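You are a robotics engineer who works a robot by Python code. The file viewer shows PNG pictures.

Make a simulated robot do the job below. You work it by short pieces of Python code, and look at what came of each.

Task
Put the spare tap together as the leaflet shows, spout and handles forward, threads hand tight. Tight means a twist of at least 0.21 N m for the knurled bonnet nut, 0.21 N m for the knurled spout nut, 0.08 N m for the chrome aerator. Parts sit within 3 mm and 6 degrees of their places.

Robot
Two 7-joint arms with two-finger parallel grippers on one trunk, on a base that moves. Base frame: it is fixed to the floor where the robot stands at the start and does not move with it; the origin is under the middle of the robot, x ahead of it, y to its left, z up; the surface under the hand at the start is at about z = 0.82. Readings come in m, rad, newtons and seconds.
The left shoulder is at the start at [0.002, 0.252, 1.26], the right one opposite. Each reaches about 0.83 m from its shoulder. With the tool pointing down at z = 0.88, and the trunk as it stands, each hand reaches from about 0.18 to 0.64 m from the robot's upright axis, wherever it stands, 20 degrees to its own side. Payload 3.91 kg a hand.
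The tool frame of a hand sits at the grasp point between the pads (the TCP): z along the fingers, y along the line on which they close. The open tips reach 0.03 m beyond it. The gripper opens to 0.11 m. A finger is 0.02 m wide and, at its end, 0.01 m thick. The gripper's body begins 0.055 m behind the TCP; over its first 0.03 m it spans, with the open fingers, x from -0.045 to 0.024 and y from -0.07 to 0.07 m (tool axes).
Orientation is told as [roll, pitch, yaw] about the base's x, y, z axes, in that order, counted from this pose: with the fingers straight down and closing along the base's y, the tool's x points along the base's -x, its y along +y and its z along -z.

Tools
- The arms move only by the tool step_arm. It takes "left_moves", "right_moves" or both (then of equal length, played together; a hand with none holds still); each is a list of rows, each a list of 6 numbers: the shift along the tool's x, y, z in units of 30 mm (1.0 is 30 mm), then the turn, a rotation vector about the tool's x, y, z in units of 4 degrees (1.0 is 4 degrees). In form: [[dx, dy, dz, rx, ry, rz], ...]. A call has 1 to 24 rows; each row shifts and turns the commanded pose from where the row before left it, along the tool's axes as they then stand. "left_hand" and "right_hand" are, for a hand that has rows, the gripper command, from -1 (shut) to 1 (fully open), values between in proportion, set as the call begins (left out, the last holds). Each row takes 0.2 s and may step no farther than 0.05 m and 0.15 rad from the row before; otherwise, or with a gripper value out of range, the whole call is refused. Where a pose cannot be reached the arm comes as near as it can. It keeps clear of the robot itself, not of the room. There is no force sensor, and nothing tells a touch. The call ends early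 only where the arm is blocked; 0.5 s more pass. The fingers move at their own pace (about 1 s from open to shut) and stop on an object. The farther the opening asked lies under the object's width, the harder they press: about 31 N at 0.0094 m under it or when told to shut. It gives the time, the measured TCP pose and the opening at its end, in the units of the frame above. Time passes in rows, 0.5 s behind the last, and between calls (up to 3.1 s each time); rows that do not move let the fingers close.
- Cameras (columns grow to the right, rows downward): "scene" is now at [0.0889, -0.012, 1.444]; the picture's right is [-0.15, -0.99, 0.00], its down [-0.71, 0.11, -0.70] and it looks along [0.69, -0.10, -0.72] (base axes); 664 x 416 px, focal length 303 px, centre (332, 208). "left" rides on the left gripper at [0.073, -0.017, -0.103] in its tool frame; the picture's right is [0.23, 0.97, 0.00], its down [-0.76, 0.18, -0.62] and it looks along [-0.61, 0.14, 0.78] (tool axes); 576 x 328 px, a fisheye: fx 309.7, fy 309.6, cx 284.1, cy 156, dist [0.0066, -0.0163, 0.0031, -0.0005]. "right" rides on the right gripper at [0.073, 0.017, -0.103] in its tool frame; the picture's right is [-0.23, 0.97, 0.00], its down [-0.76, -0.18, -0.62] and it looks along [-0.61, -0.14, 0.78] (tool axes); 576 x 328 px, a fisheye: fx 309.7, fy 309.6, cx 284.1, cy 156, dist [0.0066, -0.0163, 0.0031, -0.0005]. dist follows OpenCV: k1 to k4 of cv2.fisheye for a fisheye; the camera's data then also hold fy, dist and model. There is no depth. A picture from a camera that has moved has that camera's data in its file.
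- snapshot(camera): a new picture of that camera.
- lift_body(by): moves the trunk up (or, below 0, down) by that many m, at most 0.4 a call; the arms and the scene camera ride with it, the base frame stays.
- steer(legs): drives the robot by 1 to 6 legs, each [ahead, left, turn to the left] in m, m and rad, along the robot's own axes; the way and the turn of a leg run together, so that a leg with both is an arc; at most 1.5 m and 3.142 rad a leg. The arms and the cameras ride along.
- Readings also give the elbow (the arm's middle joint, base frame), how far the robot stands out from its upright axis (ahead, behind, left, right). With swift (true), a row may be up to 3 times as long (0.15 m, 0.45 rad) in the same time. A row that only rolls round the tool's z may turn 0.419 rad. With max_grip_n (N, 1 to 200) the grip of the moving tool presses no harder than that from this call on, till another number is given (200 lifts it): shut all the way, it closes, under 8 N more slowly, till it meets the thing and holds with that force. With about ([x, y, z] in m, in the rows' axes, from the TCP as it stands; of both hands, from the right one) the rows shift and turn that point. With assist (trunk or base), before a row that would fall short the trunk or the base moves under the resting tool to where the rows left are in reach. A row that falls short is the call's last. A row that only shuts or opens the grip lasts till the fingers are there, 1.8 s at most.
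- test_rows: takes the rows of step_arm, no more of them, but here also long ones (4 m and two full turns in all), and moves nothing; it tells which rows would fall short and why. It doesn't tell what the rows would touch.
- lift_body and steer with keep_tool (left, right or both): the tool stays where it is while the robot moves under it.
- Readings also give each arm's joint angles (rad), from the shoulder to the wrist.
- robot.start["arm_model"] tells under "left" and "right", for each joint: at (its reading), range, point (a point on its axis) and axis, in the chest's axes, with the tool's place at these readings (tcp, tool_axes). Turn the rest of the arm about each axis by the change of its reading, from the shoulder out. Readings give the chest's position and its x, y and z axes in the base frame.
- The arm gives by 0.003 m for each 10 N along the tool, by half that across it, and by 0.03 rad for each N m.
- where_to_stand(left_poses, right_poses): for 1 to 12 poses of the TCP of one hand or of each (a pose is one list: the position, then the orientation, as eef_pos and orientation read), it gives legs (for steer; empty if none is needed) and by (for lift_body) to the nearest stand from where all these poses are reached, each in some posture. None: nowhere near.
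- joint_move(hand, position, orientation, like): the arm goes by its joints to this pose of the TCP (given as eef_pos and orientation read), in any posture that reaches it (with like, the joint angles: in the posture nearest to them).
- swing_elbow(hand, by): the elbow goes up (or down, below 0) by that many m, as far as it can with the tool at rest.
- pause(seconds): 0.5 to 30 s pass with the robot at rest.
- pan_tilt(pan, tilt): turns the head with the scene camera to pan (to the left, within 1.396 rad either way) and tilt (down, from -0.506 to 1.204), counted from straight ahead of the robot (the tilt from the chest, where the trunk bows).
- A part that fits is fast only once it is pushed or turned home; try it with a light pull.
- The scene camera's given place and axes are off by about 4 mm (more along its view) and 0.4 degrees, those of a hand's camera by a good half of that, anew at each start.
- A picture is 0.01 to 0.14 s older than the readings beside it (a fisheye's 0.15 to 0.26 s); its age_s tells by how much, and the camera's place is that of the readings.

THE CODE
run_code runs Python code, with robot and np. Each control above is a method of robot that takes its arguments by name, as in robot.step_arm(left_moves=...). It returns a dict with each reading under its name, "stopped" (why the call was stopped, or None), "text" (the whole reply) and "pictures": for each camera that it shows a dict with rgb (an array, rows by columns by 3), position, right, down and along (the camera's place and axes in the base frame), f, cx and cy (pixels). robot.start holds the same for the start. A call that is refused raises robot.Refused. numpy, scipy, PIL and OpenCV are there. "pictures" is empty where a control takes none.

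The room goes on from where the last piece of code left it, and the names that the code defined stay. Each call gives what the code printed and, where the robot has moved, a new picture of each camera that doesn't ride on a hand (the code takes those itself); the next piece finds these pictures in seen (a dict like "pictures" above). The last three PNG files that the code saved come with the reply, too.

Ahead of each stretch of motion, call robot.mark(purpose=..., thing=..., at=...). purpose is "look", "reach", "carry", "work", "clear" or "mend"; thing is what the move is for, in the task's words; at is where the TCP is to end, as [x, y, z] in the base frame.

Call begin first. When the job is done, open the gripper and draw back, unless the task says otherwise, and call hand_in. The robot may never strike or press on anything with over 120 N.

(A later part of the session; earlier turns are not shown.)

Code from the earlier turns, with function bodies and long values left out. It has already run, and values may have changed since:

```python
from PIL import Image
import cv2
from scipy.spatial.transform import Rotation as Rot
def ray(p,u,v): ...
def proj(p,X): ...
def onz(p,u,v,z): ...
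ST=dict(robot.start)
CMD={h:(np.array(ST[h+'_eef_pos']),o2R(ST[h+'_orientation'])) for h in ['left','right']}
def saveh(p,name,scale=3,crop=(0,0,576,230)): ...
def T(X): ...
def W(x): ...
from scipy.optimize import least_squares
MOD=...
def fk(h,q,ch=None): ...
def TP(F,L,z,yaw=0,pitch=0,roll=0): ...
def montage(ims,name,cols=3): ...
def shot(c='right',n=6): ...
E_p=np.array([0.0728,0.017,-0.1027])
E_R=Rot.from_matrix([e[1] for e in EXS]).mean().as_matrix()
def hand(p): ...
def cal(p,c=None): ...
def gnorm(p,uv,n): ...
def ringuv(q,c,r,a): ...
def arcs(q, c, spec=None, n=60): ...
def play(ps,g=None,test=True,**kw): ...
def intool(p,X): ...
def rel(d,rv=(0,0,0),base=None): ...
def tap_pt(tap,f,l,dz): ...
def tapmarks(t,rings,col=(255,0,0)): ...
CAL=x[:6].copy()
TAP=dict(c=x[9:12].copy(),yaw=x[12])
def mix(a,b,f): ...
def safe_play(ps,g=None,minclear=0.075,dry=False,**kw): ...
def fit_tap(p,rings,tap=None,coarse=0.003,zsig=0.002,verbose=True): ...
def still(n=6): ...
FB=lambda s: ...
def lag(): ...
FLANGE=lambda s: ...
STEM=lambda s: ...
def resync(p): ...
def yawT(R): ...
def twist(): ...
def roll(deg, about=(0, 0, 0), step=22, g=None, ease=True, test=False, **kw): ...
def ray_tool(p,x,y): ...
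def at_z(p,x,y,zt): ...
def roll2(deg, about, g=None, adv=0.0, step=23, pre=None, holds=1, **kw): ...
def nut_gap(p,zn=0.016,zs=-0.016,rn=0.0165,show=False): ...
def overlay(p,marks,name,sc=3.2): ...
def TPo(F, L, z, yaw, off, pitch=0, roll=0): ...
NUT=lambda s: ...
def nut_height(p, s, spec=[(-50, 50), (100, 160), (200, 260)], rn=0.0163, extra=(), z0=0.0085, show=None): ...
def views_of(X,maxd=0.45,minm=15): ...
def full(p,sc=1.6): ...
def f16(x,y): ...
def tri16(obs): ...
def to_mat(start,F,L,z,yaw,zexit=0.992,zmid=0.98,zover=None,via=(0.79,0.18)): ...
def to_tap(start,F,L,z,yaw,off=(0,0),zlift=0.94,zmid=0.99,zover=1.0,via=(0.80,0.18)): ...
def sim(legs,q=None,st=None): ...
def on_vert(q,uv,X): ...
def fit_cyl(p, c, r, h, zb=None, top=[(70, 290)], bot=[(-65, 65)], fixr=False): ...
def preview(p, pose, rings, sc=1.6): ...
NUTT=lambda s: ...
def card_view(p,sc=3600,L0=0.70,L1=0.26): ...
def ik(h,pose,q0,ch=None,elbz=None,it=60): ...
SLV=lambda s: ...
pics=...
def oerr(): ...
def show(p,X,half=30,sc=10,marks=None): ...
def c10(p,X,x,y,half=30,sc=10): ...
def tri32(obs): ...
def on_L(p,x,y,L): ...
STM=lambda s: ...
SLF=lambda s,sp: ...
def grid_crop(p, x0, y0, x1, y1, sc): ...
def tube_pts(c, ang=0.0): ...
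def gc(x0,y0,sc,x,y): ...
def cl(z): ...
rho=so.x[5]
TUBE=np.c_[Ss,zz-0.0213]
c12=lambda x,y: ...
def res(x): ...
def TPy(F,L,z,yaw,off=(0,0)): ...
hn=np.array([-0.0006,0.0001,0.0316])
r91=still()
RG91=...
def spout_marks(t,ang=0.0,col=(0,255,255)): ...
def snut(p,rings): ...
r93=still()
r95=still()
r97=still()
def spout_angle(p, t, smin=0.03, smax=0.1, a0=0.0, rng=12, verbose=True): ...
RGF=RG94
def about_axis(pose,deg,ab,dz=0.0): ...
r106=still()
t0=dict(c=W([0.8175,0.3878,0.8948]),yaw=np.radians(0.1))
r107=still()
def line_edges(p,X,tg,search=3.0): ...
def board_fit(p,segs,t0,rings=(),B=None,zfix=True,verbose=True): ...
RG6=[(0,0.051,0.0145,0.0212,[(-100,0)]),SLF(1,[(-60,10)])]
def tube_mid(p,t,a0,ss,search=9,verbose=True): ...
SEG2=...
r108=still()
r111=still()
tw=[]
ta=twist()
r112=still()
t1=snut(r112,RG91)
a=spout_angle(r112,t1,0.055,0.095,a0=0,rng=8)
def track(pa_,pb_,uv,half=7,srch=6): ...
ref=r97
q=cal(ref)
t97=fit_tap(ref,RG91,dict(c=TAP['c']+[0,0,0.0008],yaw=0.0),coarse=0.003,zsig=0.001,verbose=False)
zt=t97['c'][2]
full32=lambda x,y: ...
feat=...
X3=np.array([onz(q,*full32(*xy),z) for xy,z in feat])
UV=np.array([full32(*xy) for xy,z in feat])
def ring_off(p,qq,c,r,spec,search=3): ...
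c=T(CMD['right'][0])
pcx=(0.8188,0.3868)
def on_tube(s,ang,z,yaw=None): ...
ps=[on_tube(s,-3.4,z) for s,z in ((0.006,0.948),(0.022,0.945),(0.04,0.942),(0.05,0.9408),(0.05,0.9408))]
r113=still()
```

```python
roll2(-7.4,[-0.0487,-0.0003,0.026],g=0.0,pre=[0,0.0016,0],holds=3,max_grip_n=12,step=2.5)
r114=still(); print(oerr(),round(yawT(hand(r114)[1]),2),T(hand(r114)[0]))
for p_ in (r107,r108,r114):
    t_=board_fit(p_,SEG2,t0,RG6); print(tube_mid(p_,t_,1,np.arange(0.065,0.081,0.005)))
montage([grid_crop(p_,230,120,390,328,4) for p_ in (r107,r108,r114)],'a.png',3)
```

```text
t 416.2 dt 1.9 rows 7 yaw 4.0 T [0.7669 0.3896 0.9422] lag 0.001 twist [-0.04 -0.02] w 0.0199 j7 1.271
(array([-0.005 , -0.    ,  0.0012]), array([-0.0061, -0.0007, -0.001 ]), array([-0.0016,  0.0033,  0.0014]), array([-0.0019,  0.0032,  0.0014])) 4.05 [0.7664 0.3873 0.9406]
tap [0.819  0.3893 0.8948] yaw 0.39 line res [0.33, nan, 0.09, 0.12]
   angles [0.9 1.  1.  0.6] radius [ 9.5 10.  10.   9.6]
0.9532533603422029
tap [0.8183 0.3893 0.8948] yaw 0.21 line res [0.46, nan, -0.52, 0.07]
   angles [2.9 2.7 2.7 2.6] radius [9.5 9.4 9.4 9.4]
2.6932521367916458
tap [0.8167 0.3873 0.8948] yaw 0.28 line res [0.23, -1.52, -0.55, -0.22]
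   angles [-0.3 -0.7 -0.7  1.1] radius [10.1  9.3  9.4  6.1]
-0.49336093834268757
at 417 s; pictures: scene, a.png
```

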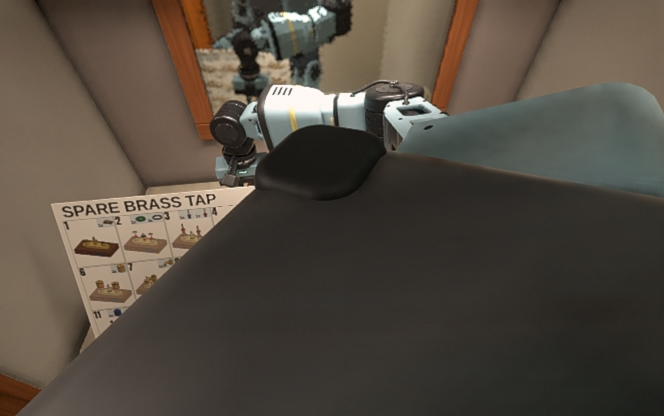

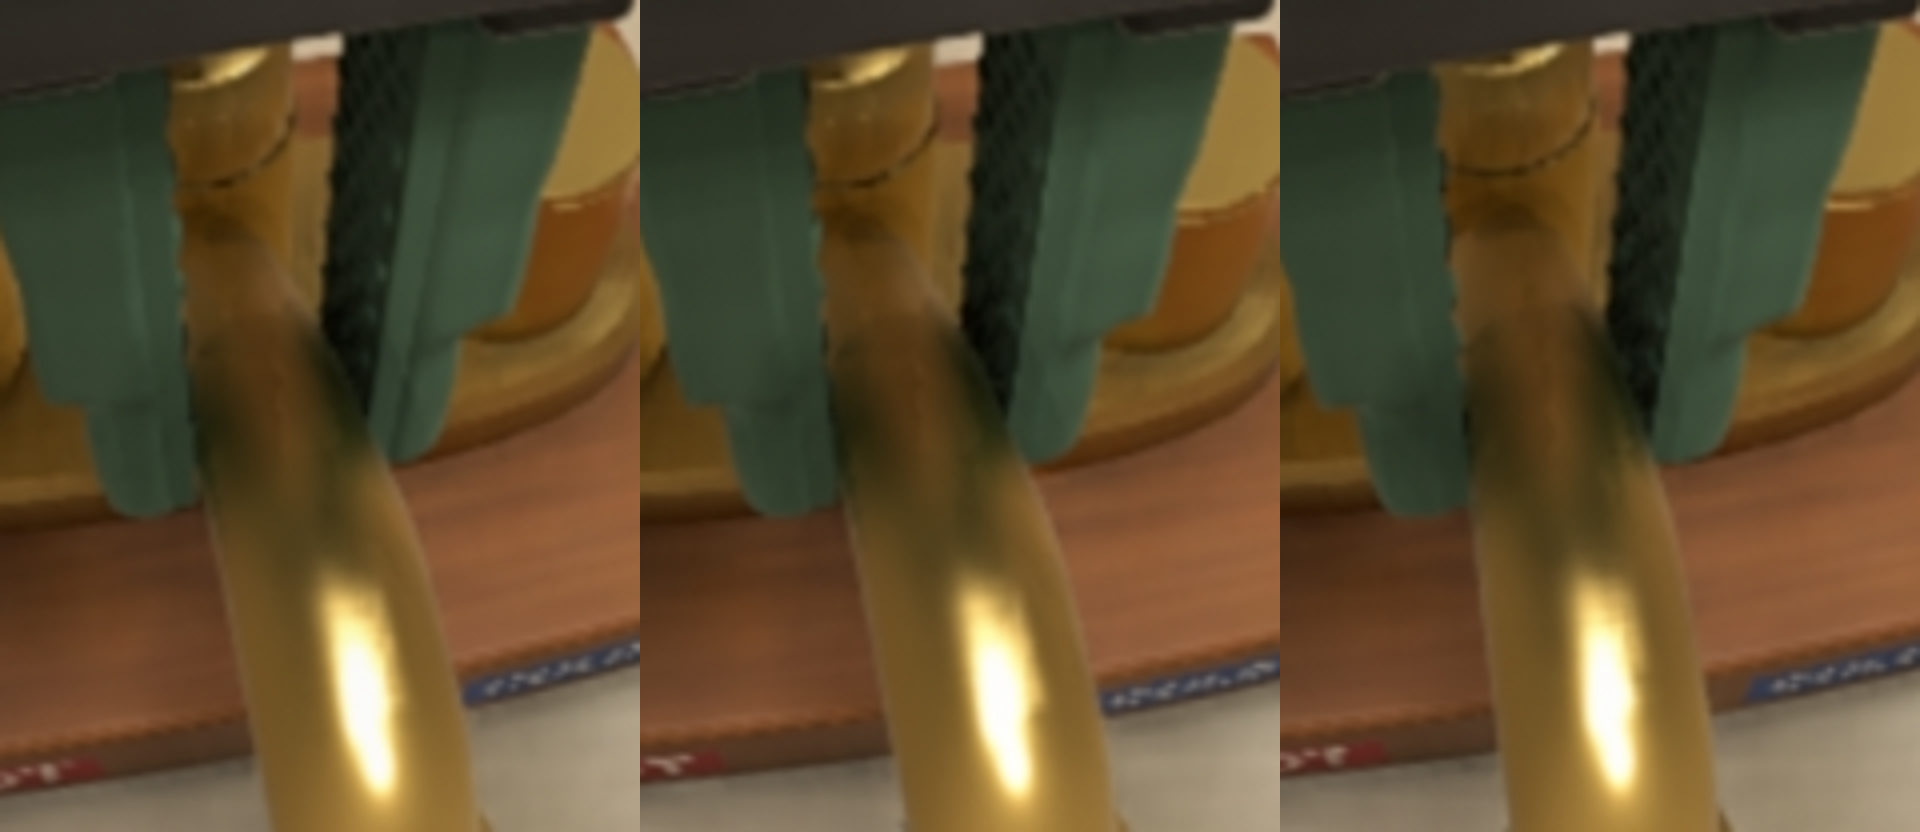

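```python
play([rel([0,-0.0009,0]),rel([0,-0.0018,0])],test=False)
r115=still(); print(oerr(),round(yawT(hand(r115)[1]),2),T(hand(r115)[0]))
t_=board_fit(r115,SEG2,t0,RG6); print(tube_mid(r115,t_,1,np.arange(0.065,0.081,0.005)))
montage([grid_crop(p_,230,120,390,328,4) for p_ in (r108,r114,r115)],'a.png',3)
```

```text
t 417.1 T [0.7675 0.3882 0.9416] w 0.0192 q [ 1.2   1.1  -1.26  1.5   1.36 -1.42  1.27] elbT [0.668 0.1   1.185]
(array([-0.005 ,  0.    , -0.0018]), array([-0.005 ,  0.0011, -0.0013]), array([-0.0019,  0.0031, -0.0001]), array([-0.0026,  0.0024,  0.0006])) 4.08 [0.7674 0.386  0.9411]
tap [0.8178 0.3881 0.8948] yaw 0.37 line res [0.25, nan, -0.15, 0.04]
   angles [1.2 1.2 1.3 0.7] radius [ 9.3 10.  10.1  9.5]
1.2037483111238318
at 418 s; pictures: scene, a.png
```

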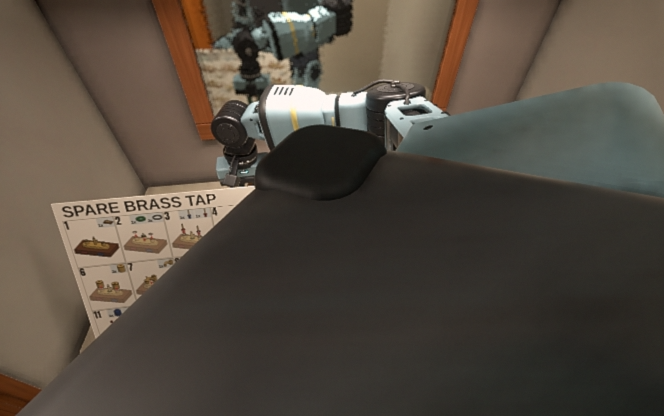

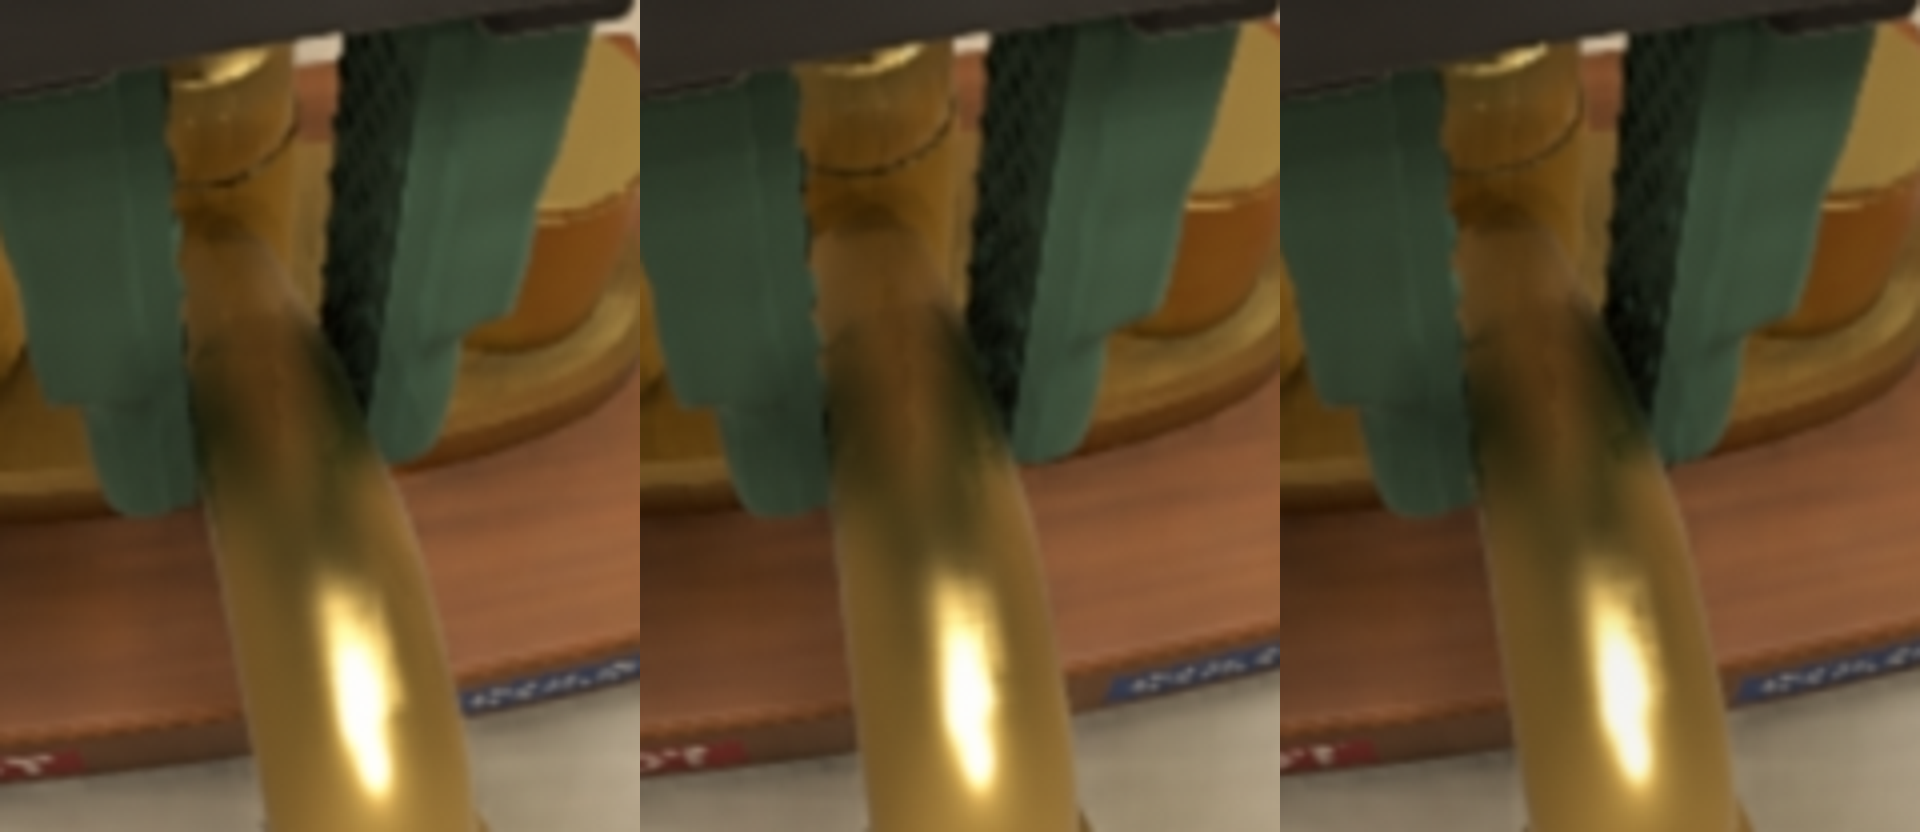

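```python
b=rel([0,0.0028,0]); tgt=TPo(0.8177+0.0006,0.3876-0.0012,0.9496,12,hn); mid=TPo(0.8177+0.0006,0.3876-0.0012,0.9496,4,hn)
ps=[b]+[mix(b,mid,f) for f in (0.12,0.4,0.72)]+[mix(mix(b,mid,0.93),tgt,0.3),tgt,tgt]
robot.mark(purpose='reach',thing='knurled spout nut',at=[float(x) for x in tgt[0]])
safe_play(ps,g=0.035)
r116=still()
t1=fit_tap(r116,RGF,dict(c=TAP['c']+[0,0,0.0005],yaw=0.001),coarse=0.003,zsig=0.001); a=spout_angle(r116,t1,0.035,0.075,a0=1,rng=8); print(tube_mid(r116,t1,a,np.arange(0.035,0.07,0.005))); pt=intool(r116,tap_pt(t1,0,0,0.019)); print(pt,twist(),lag())
overlay(r116,tapmarks(t1,RGF)+spout_marks(t1,a),'a.png')
```

```text
end q [ 1.25  1.04 -1.25  1.27  1.38 -1.44  0.96] elb [0.671 0.118 1.185] min clear 0.102 at row 0 max j2 1.09 min margin [1.72 1.44 1.31 1.03 1.48 0.57 1.74] err 0.0
rows 7
t 419.4 T [0.8172 0.3858 0.9504] w 0.0344 q [ 1.24  1.04 -1.23  1.28  1.38 -1.44  0.96] elbT [0.673 0.115 1.184]
tap T [0.8178 0.3881 0.8951] yaw 0.31 rms [(0.59, 25), (0.42, 24), (0.39, 21), (0.44, 19), (0.74, 16), (0.49, 12)]
spout angle 1.0 sides [0.8 2.2]
   angles [1.8 1.4 1.4] radius [ 9.5  9.6 10. ]
1.4455558558284243
[-0.0006  0.0018  0.0356] [0.11 0.07] 0.00040136525688716507
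at 420 s; pictures: scene, a.png
```

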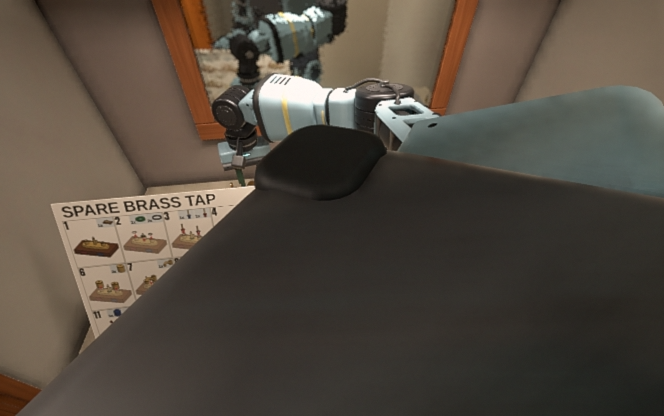

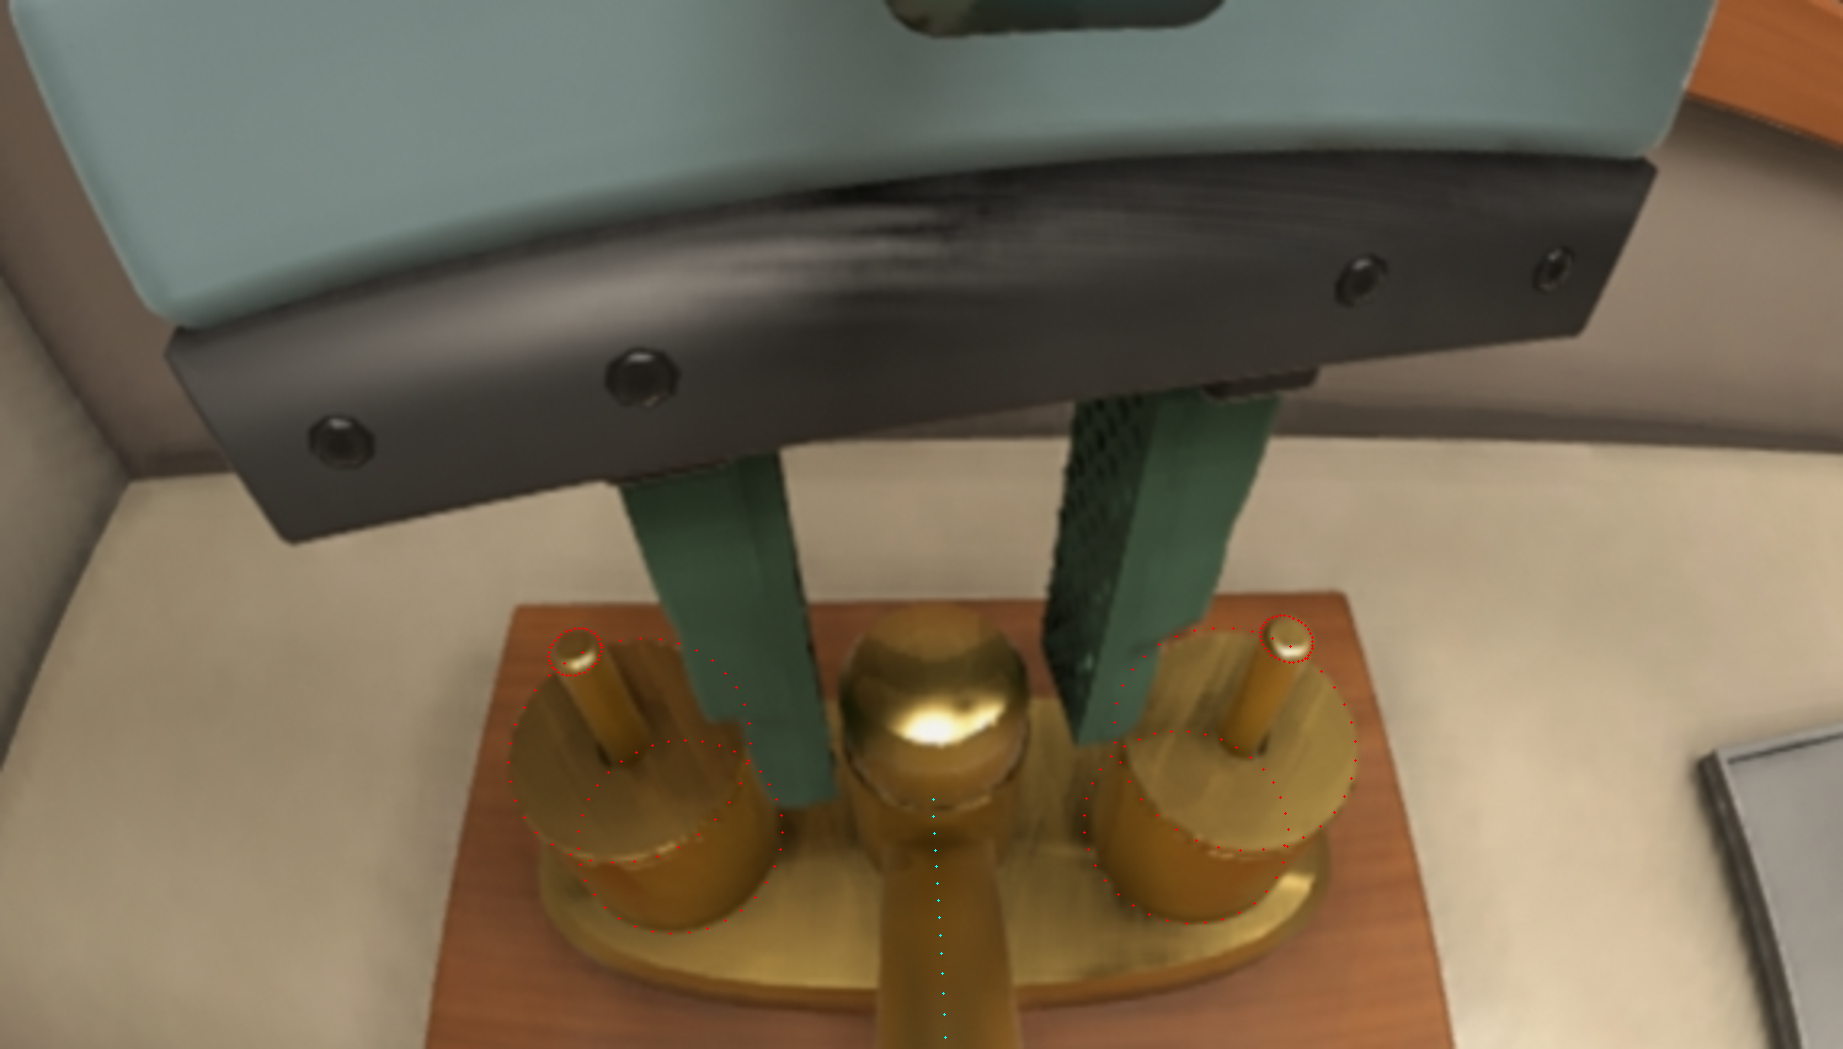

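```python
robot.mark(purpose='work',thing='knurled spout nut',at=[float(x) for x in CMD['right'][0]])
roll2(35,hn,g=0.0,pre=[0,0.0015,0.0005],holds=3,max_grip_n=200)
r117=still(); print(twist())
t1=fit_tap(r117,RGF,dict(c=TAP['c']+[0,0,0.0005],yaw=0.002),coarse=0.003,zsig=0.001); a=spout_angle(r117,t1,0.035,0.085,a0=0,rng=8); print(tube_mid(r117,t1,a,np.arange(0.035,0.08,0.005)))
overlay(r117,tapmarks(t1,RGF)+spout_marks(t1,a),'a.png')
```

```text
t 421.6 dt 1.7 rows 6 yaw -23.0 T [0.8171 0.3874 0.9497] lag 0.0007 twist [0.17 0.21] w 0.0268 j7 1.562
[0.03 0.08]
tap T [0.8168 0.3873 0.8955] yaw 0.18 rms [(0.44, 29), (0.7, 20), (0.69, 22), (0.65, 20), (0.49, 7), (0.64, 12)]
spout angle 0.2 sides [0.2 0.4]
   angles [ 0.5  0.6  0.4 -0.1 -0.3  1.2  1.4  1.6] radius [9.7 9.7 9.2 9.2 9.1 7.7 7.3 7.6]
0.5295754833537651
at 422 s; pictures: scene, a.png
```

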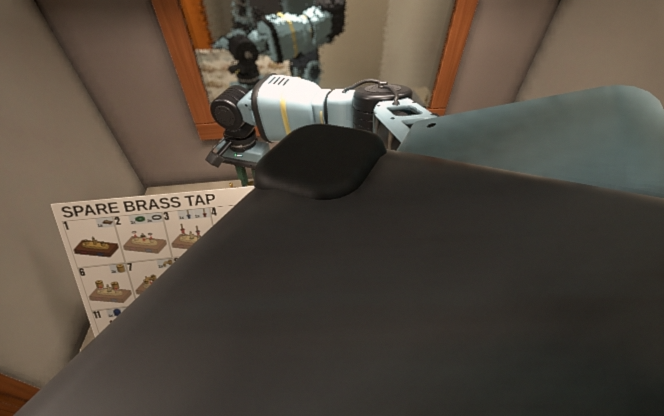

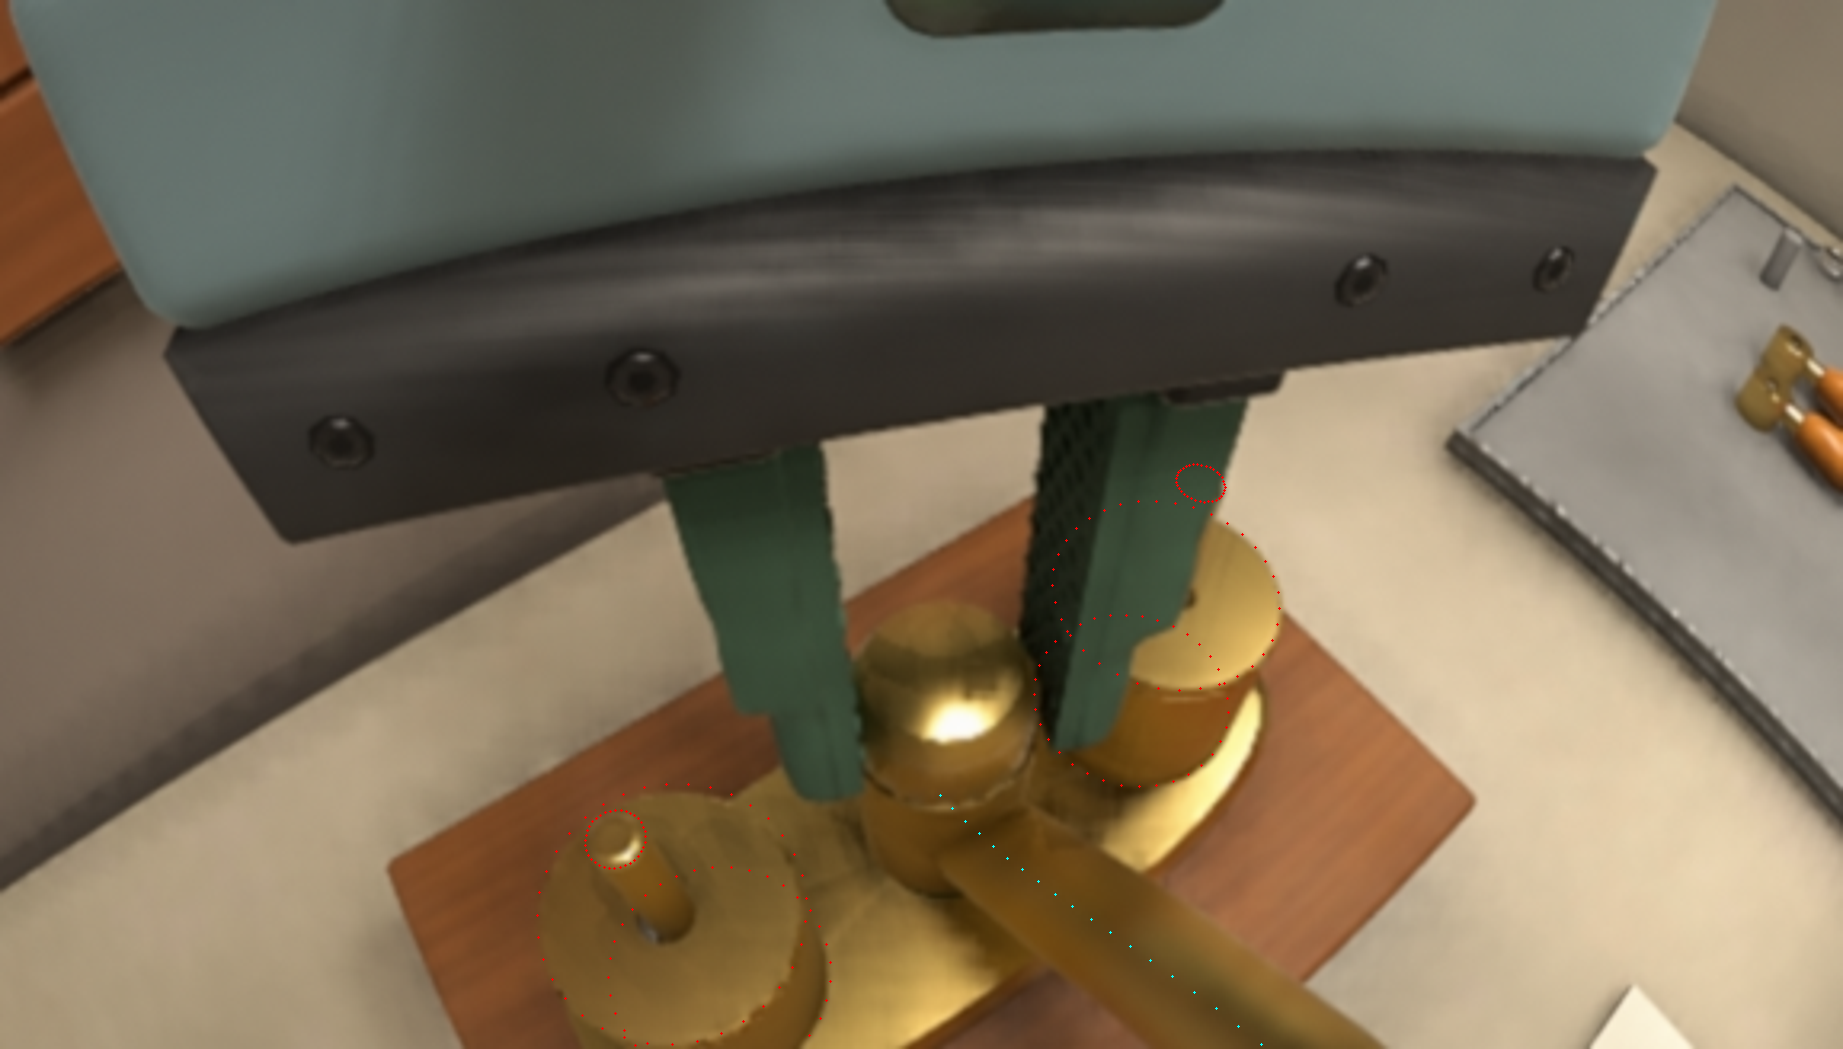

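```python
print(list(pics.keys()))
p=shot(); saveh(p,'a.png',2.4,(0,0,576,328))
XA=W([0.751,-0.267,0.833])
v=views_of(XA); print(v)
montage([show(pics[k],XA,30,8) for d,k,u,vv in v[:6]],'b.png')
print(CAL, E_p, E_R)
print(MOD['right']['rng'])
print(ST['right_joint angles'], ST['chest position'], ST['trunk travel left (down, up)'], ST['robot x, y, heading'])
```

```text
['r5', 'r6', 'r7', 'r8', 'r9', 'r10', 'r11', 'r12', 'r13', 'r14', 'r15', 'r16', 'r17', 'r18', 'r19', 'r20', 'r21', 'r22', 'r23', 'r24', 'r25', 'r26', 'r27', 'r28', 'r29', 'r30', 'r31', 'r32', 'r33', 'r34', 'r35', 'r36', 'r37', 'r38', 'r39', 'r40', 'r41', 'r42', 'r43', 'r44', 'r45', 'r46', 'r47', 'r48', 'r49', 'r50', 'r51', 'r52', 'r53', 'r54', 'r55', 'r56', 'r60', 'r61', 'r62', 'r63', 'r64', 'r65', 'r66', 'r67', 'r68', 'r69', 'r70', 'r71', 'r72', 'r73', 'r74', 'r75', 'r76', 'r77', 'r78', 'r79']
[(0.184, 'r71', 163, 137), (0.214, 'r70', 178, 95), (0.278, 'r6', 410, 199), (0.351, 'r10', 202, 199), (0.384, 'r5', 181, 174)]
[-0.0016  0.0012 -0.0004 -0.0012 -0.0008 -0.0039] [ 0.0728  0.017  -0.1027] [[-0.2273 -0.7616 -0.6068]
 [ 0.9738 -0.1776 -0.1418]
 [ 0.0002 -0.6232  0.7821]]
[[-1.1519  2.9671]
 [-0.4014  2.5656]
 [-2.5656  2.5656]
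 [ 0.0349  2.5133]
 [-2.8623  2.8623]
 [-2.0071  2.0071]
 [-3.002   3.002 ]]
[1.232, 1.033, -1.227, 1.269, 1.372, -1.449, 1.566] [0.1771, 0.2252, 1.2624] [-0.514, 0.0] [0.1917, 0.239, 0.757]
at 422 s; pictures: a.png, b.png
```

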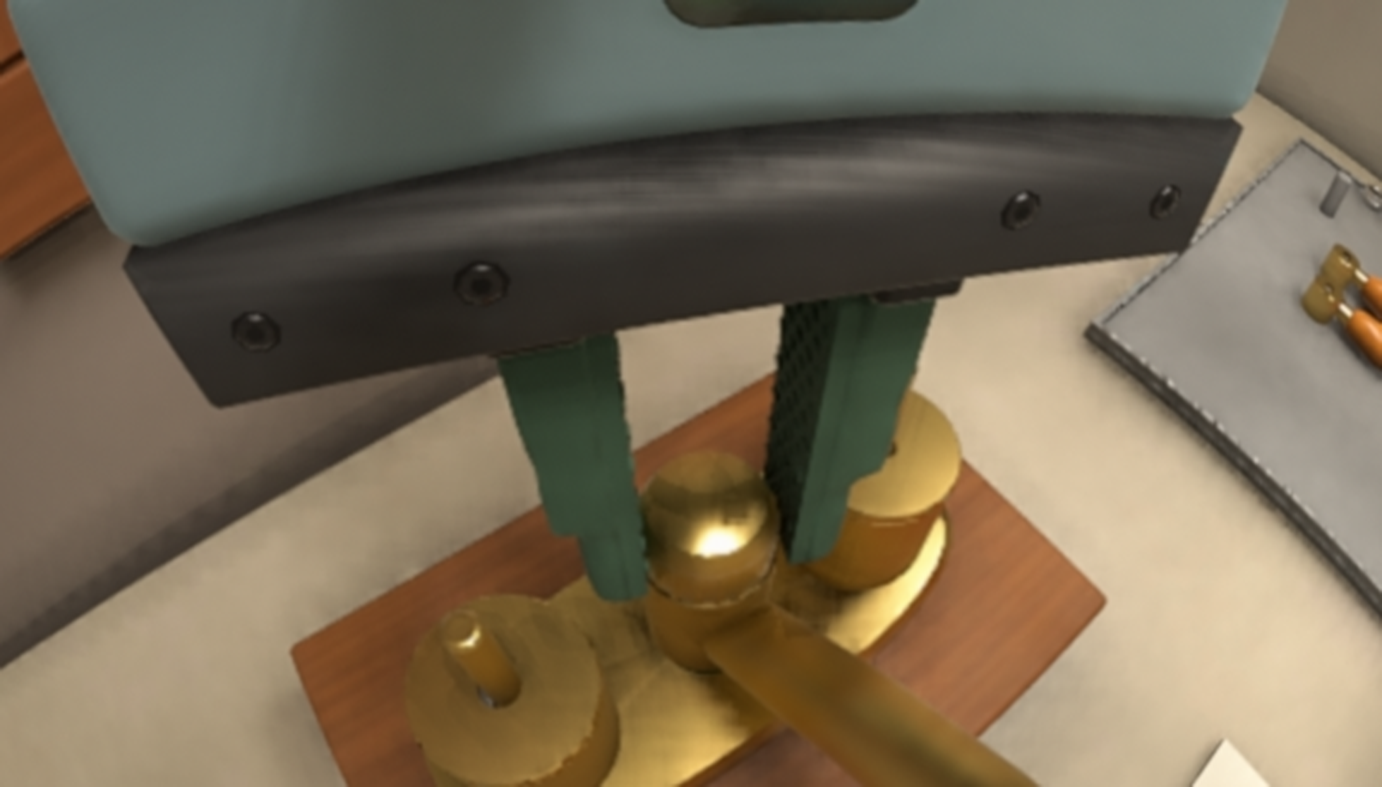

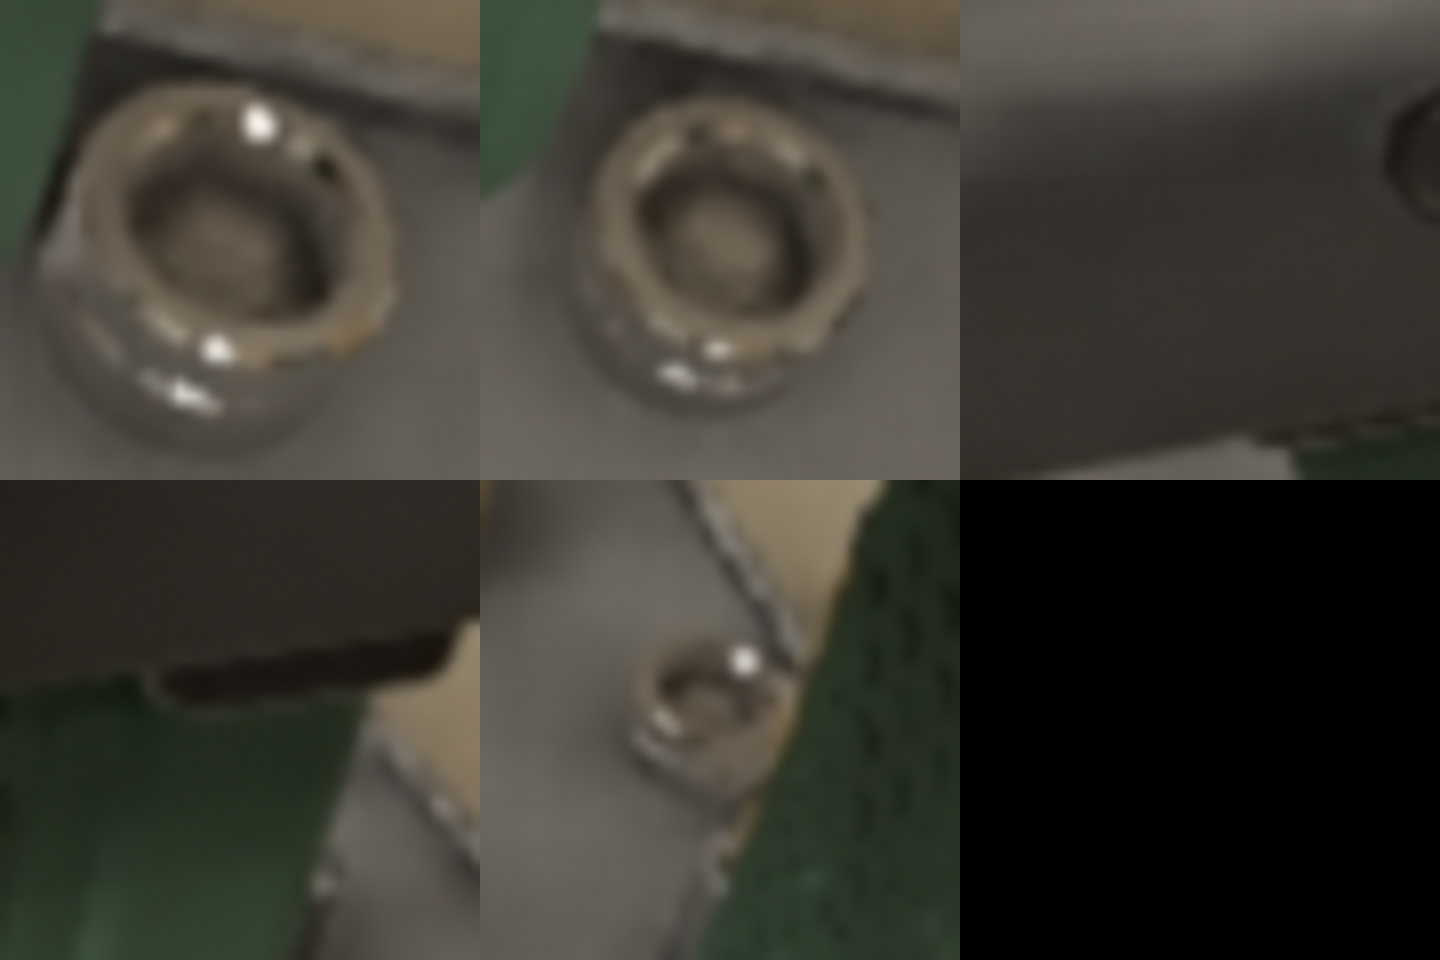

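```python
s=shot('scene'); l=shot('left')
Image.fromarray(s['rgb']).resize((1992,1248),Image.LANCZOS).save('a.png')
Image.fromarray(l['rgb']).resize((1152,656),Image.LANCZOS).save('b.png')
print(ST['head pan, tilt'], T(s['position']), T(ST['left_eef_pos']), ST['left_orientation'])
p_,R_,P_,A_=fk('right',ST['right_joint angles']); print(np.round([T(x) for x in P_],3)); print(np.round((P_-p_)@R_,3))
print(np.round(TUBE[::6],4), rho)
print(hn)
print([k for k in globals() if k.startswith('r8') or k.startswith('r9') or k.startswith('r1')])
```

```text
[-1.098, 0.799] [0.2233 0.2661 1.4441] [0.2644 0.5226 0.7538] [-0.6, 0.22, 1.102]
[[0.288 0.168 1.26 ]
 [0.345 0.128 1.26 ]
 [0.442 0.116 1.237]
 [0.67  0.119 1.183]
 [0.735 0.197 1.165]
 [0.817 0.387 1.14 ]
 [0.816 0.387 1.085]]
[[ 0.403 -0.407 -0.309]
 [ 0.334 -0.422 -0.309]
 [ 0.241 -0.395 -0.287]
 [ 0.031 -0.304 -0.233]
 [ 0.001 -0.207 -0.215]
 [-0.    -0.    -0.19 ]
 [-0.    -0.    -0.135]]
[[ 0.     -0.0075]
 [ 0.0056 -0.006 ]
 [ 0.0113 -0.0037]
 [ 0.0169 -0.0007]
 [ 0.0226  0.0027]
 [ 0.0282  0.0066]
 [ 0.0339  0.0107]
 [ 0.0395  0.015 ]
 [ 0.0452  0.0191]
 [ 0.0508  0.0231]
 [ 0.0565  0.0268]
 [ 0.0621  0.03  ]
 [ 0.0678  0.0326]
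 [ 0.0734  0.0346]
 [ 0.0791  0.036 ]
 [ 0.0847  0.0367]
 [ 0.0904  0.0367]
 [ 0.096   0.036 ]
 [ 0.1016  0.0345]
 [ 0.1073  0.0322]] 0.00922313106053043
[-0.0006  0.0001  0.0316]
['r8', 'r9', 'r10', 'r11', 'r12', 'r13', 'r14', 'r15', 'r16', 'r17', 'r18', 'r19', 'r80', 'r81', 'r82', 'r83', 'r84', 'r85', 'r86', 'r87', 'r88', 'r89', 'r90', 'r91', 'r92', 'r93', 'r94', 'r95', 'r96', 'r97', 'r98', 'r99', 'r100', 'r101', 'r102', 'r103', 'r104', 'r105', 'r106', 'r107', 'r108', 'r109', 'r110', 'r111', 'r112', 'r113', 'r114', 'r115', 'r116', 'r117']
at 422 s; pictures: a.png, b.png
```

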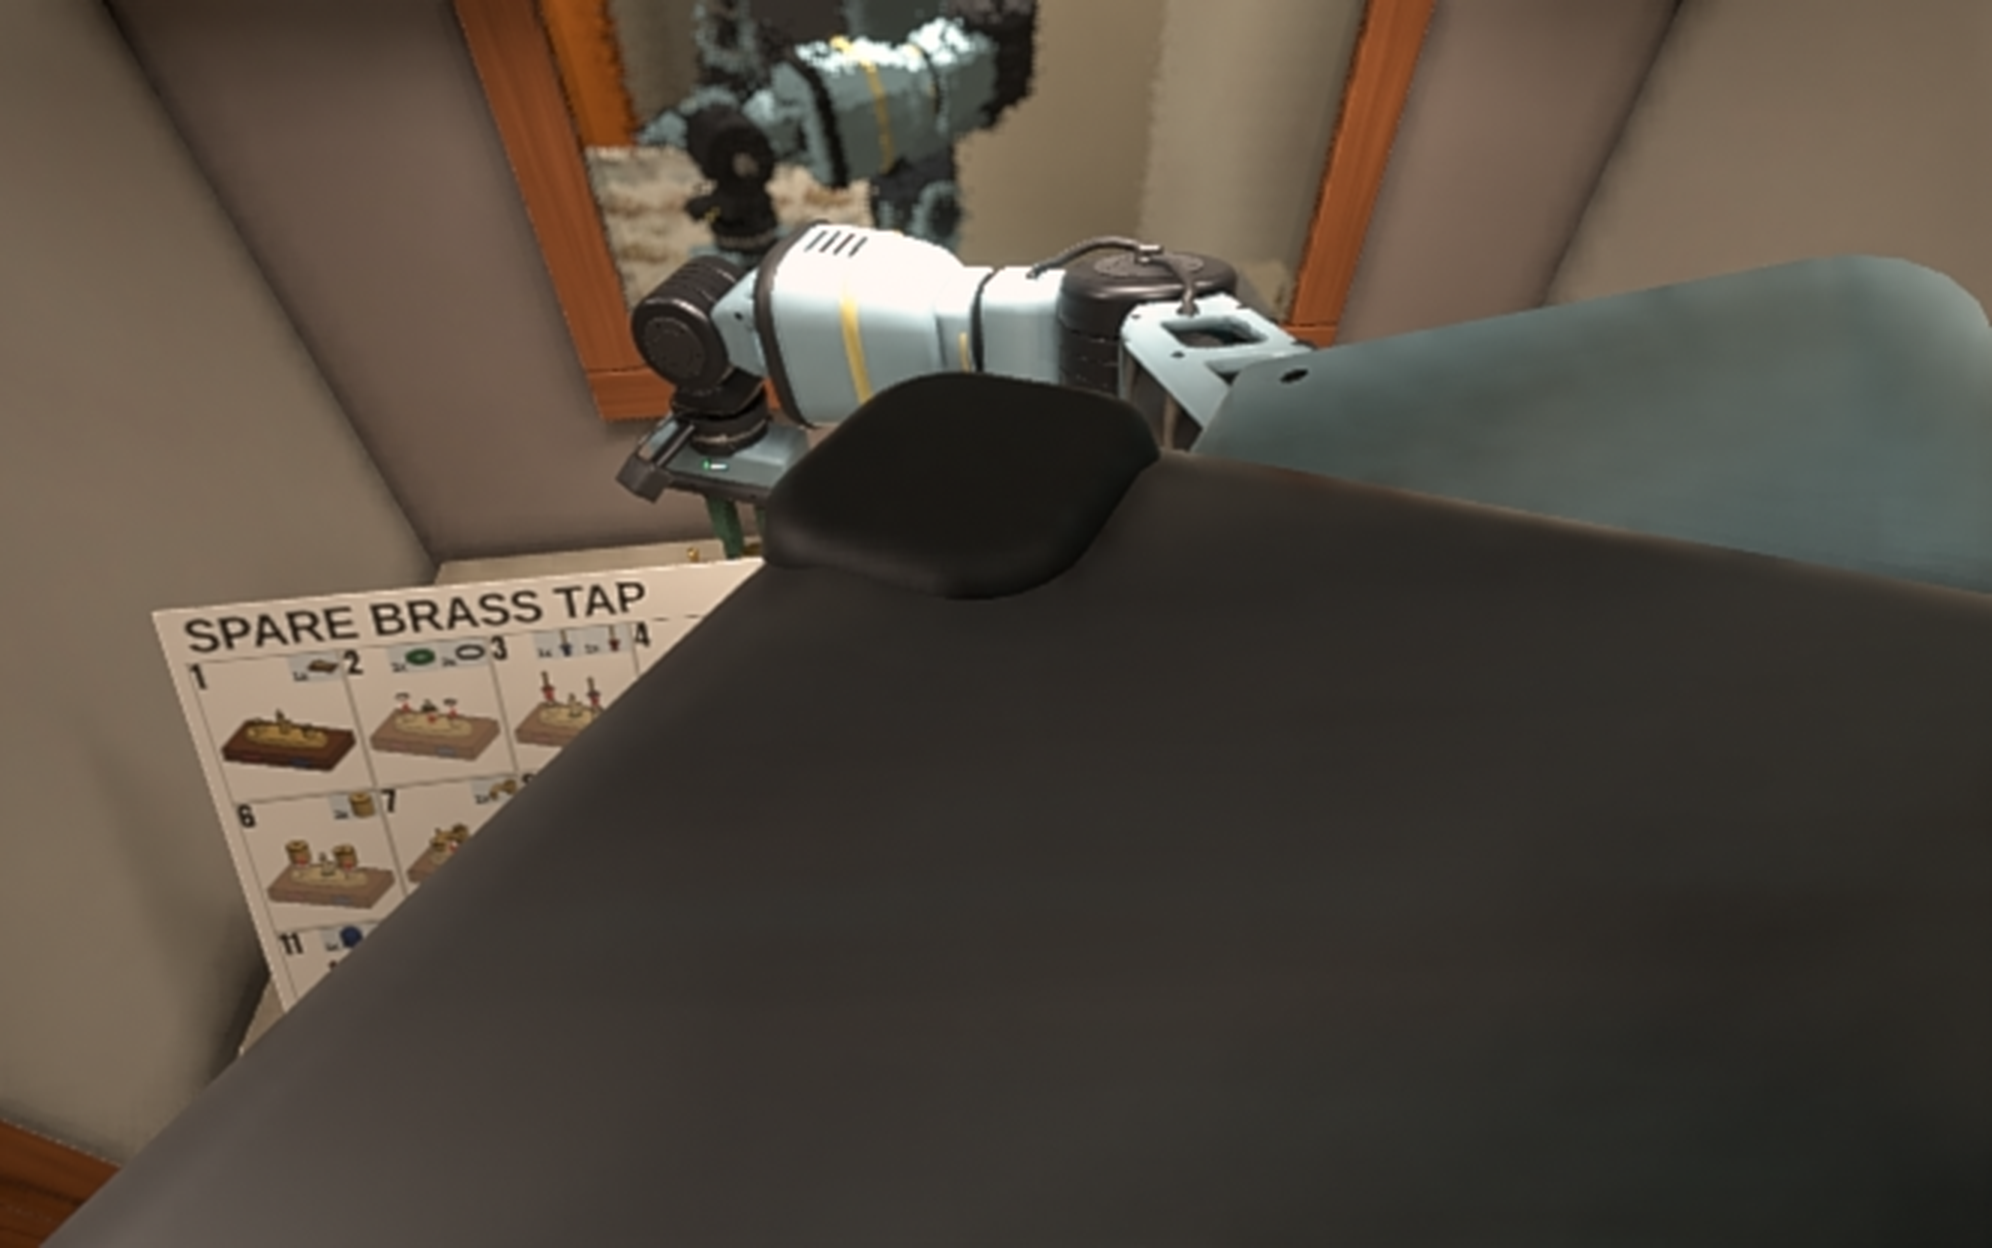

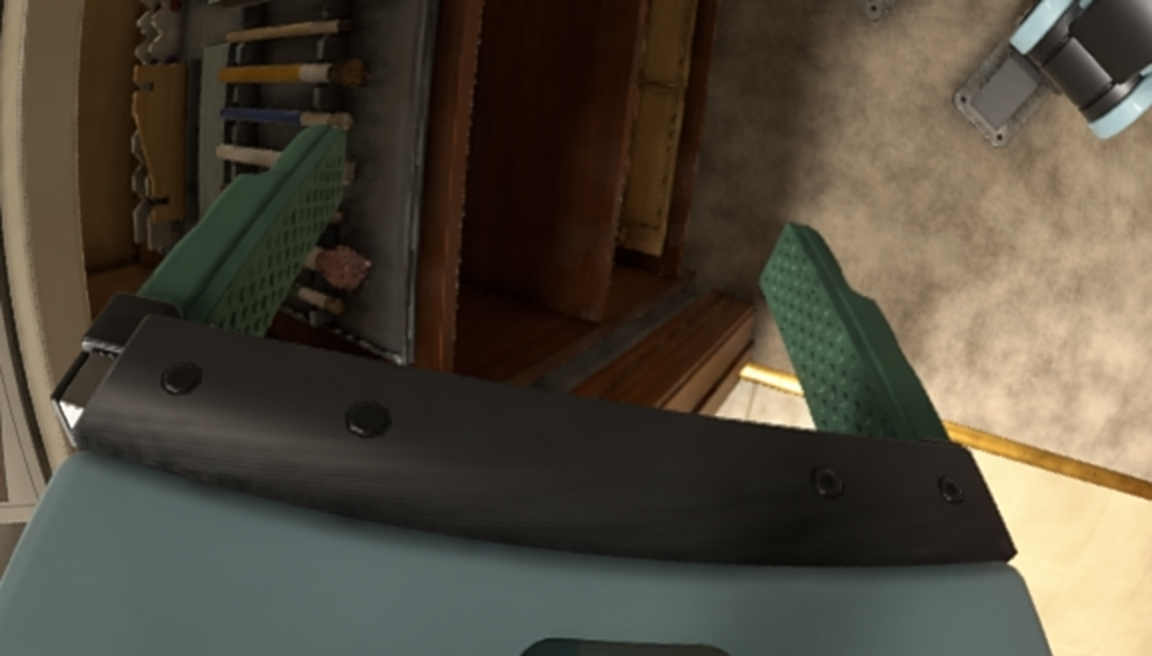

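```python
t_,R_=hand(p); q_=cal(p)
def onx(x,y,X=0.024,sc=2.4):
    u=575-((x+0.5)/sc-0.5); v=327-((y+0.5)/sc-0.5); d=R_.T@ray(q_,u,v); o=R_.T@(np.array(q_['position'])-t_); return np.round(o+d*(X-o[0])/d[0],4)
for xy in [(218,405),(1188,248),(125,265),(1240,122),(120,240),(10,10),(1250,105),(1283,5)]: print(xy,onx(*xy))
def box(lo,hi,n=12):
    lo,hi=np.array(lo,float),np.array(hi,float); out=[]
    for ax in range(3):
        o=[i for i in range(3) if i!=ax]
        for a in (lo,hi):
            for b in (lo,hi):
                P0=lo.copy(); P0[o[0]]=a[o[0]]; P0[o[1]]=b[o[1]]; P1=P0.copy(); P1[ax]=hi[ax]; out.append(np.linspace(P0,P1,n))
    return np.concatenate(out)
def zring(z,r,n=30): a=np.linspace(0,2*np.pi,n,endpoint=False); return np.c_[r*np.cos(a),r*np.sin(a),np.full(n,z)]
camb=E_p+box([-0.016,-0.016,-0.024],[0.016,0.016,0.002],6)@E_R.T
mk=[(box([-0.045,-0.06,-0.085],[0.024,0.06,-0.055]),(255,0,0)),(camb,(0,255,0)),(zring(-0.11,0.032),(0,255,255)),(zring(-0.135,0.036),(0,255,255)),(box([-0.01,-0.028,-0.055],[0.01,0.028,0.03]),(255,255,0))]
x0,y0,x1,y1=190,70,330,200; sc=9
a=np.array(Image.fromarray(s['rgb']).crop((x0,y0,x1,y1)).resize(((x1-x0)*sc,(y1-y0)*sc),Image.BICUBIC)); a=np.clip(255*(a/255.)**0.7,0,255).astype(np.uint8); b=a.copy()
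for m,col in mk:
    for x,y in (proj(s,t_+m@R_.T)-[x0,y0]+0.5)*sc-0.5: cv2.circle(a,(int(x),int(y)),2,col,-1)
for x,y in (proj(s,P_)-[x0,y0]+0.5)*sc-0.5:
    if abs(x)<1e4 and abs(y)<1e4: cv2.circle(a,(int(x),int(y)),5,(255,0,255),-1)
Image.fromarray(np.c_[a.transpose(0,2,1),b.transpose(0,2,1)].transpose(0,2,1)).save('a.png')
print(np.linalg.norm(P_[5]-s['position']), (P_[5]-s['position'])@s['along'])
```

```text
(218, 405) [ 0.024   0.054  -0.0564]
(1188, 248) [ 0.024  -0.0531 -0.0569]
(125, 265) [ 0.024   0.0544 -0.0743]
(1240, 122) [ 0.024  -0.0519 -0.0752]
(120, 240) [ 0.024   0.0536 -0.0767]
(10, 10) [ 0.024   0.0539 -0.0979]
(1250, 105) [ 0.024  -0.0524 -0.0775]
(1283, 5) [ 0.024  -0.0516 -0.0899]
0.6776159052673468 0.6156493333060729
at 422 s; pictures: none, as the robot has not moved
```

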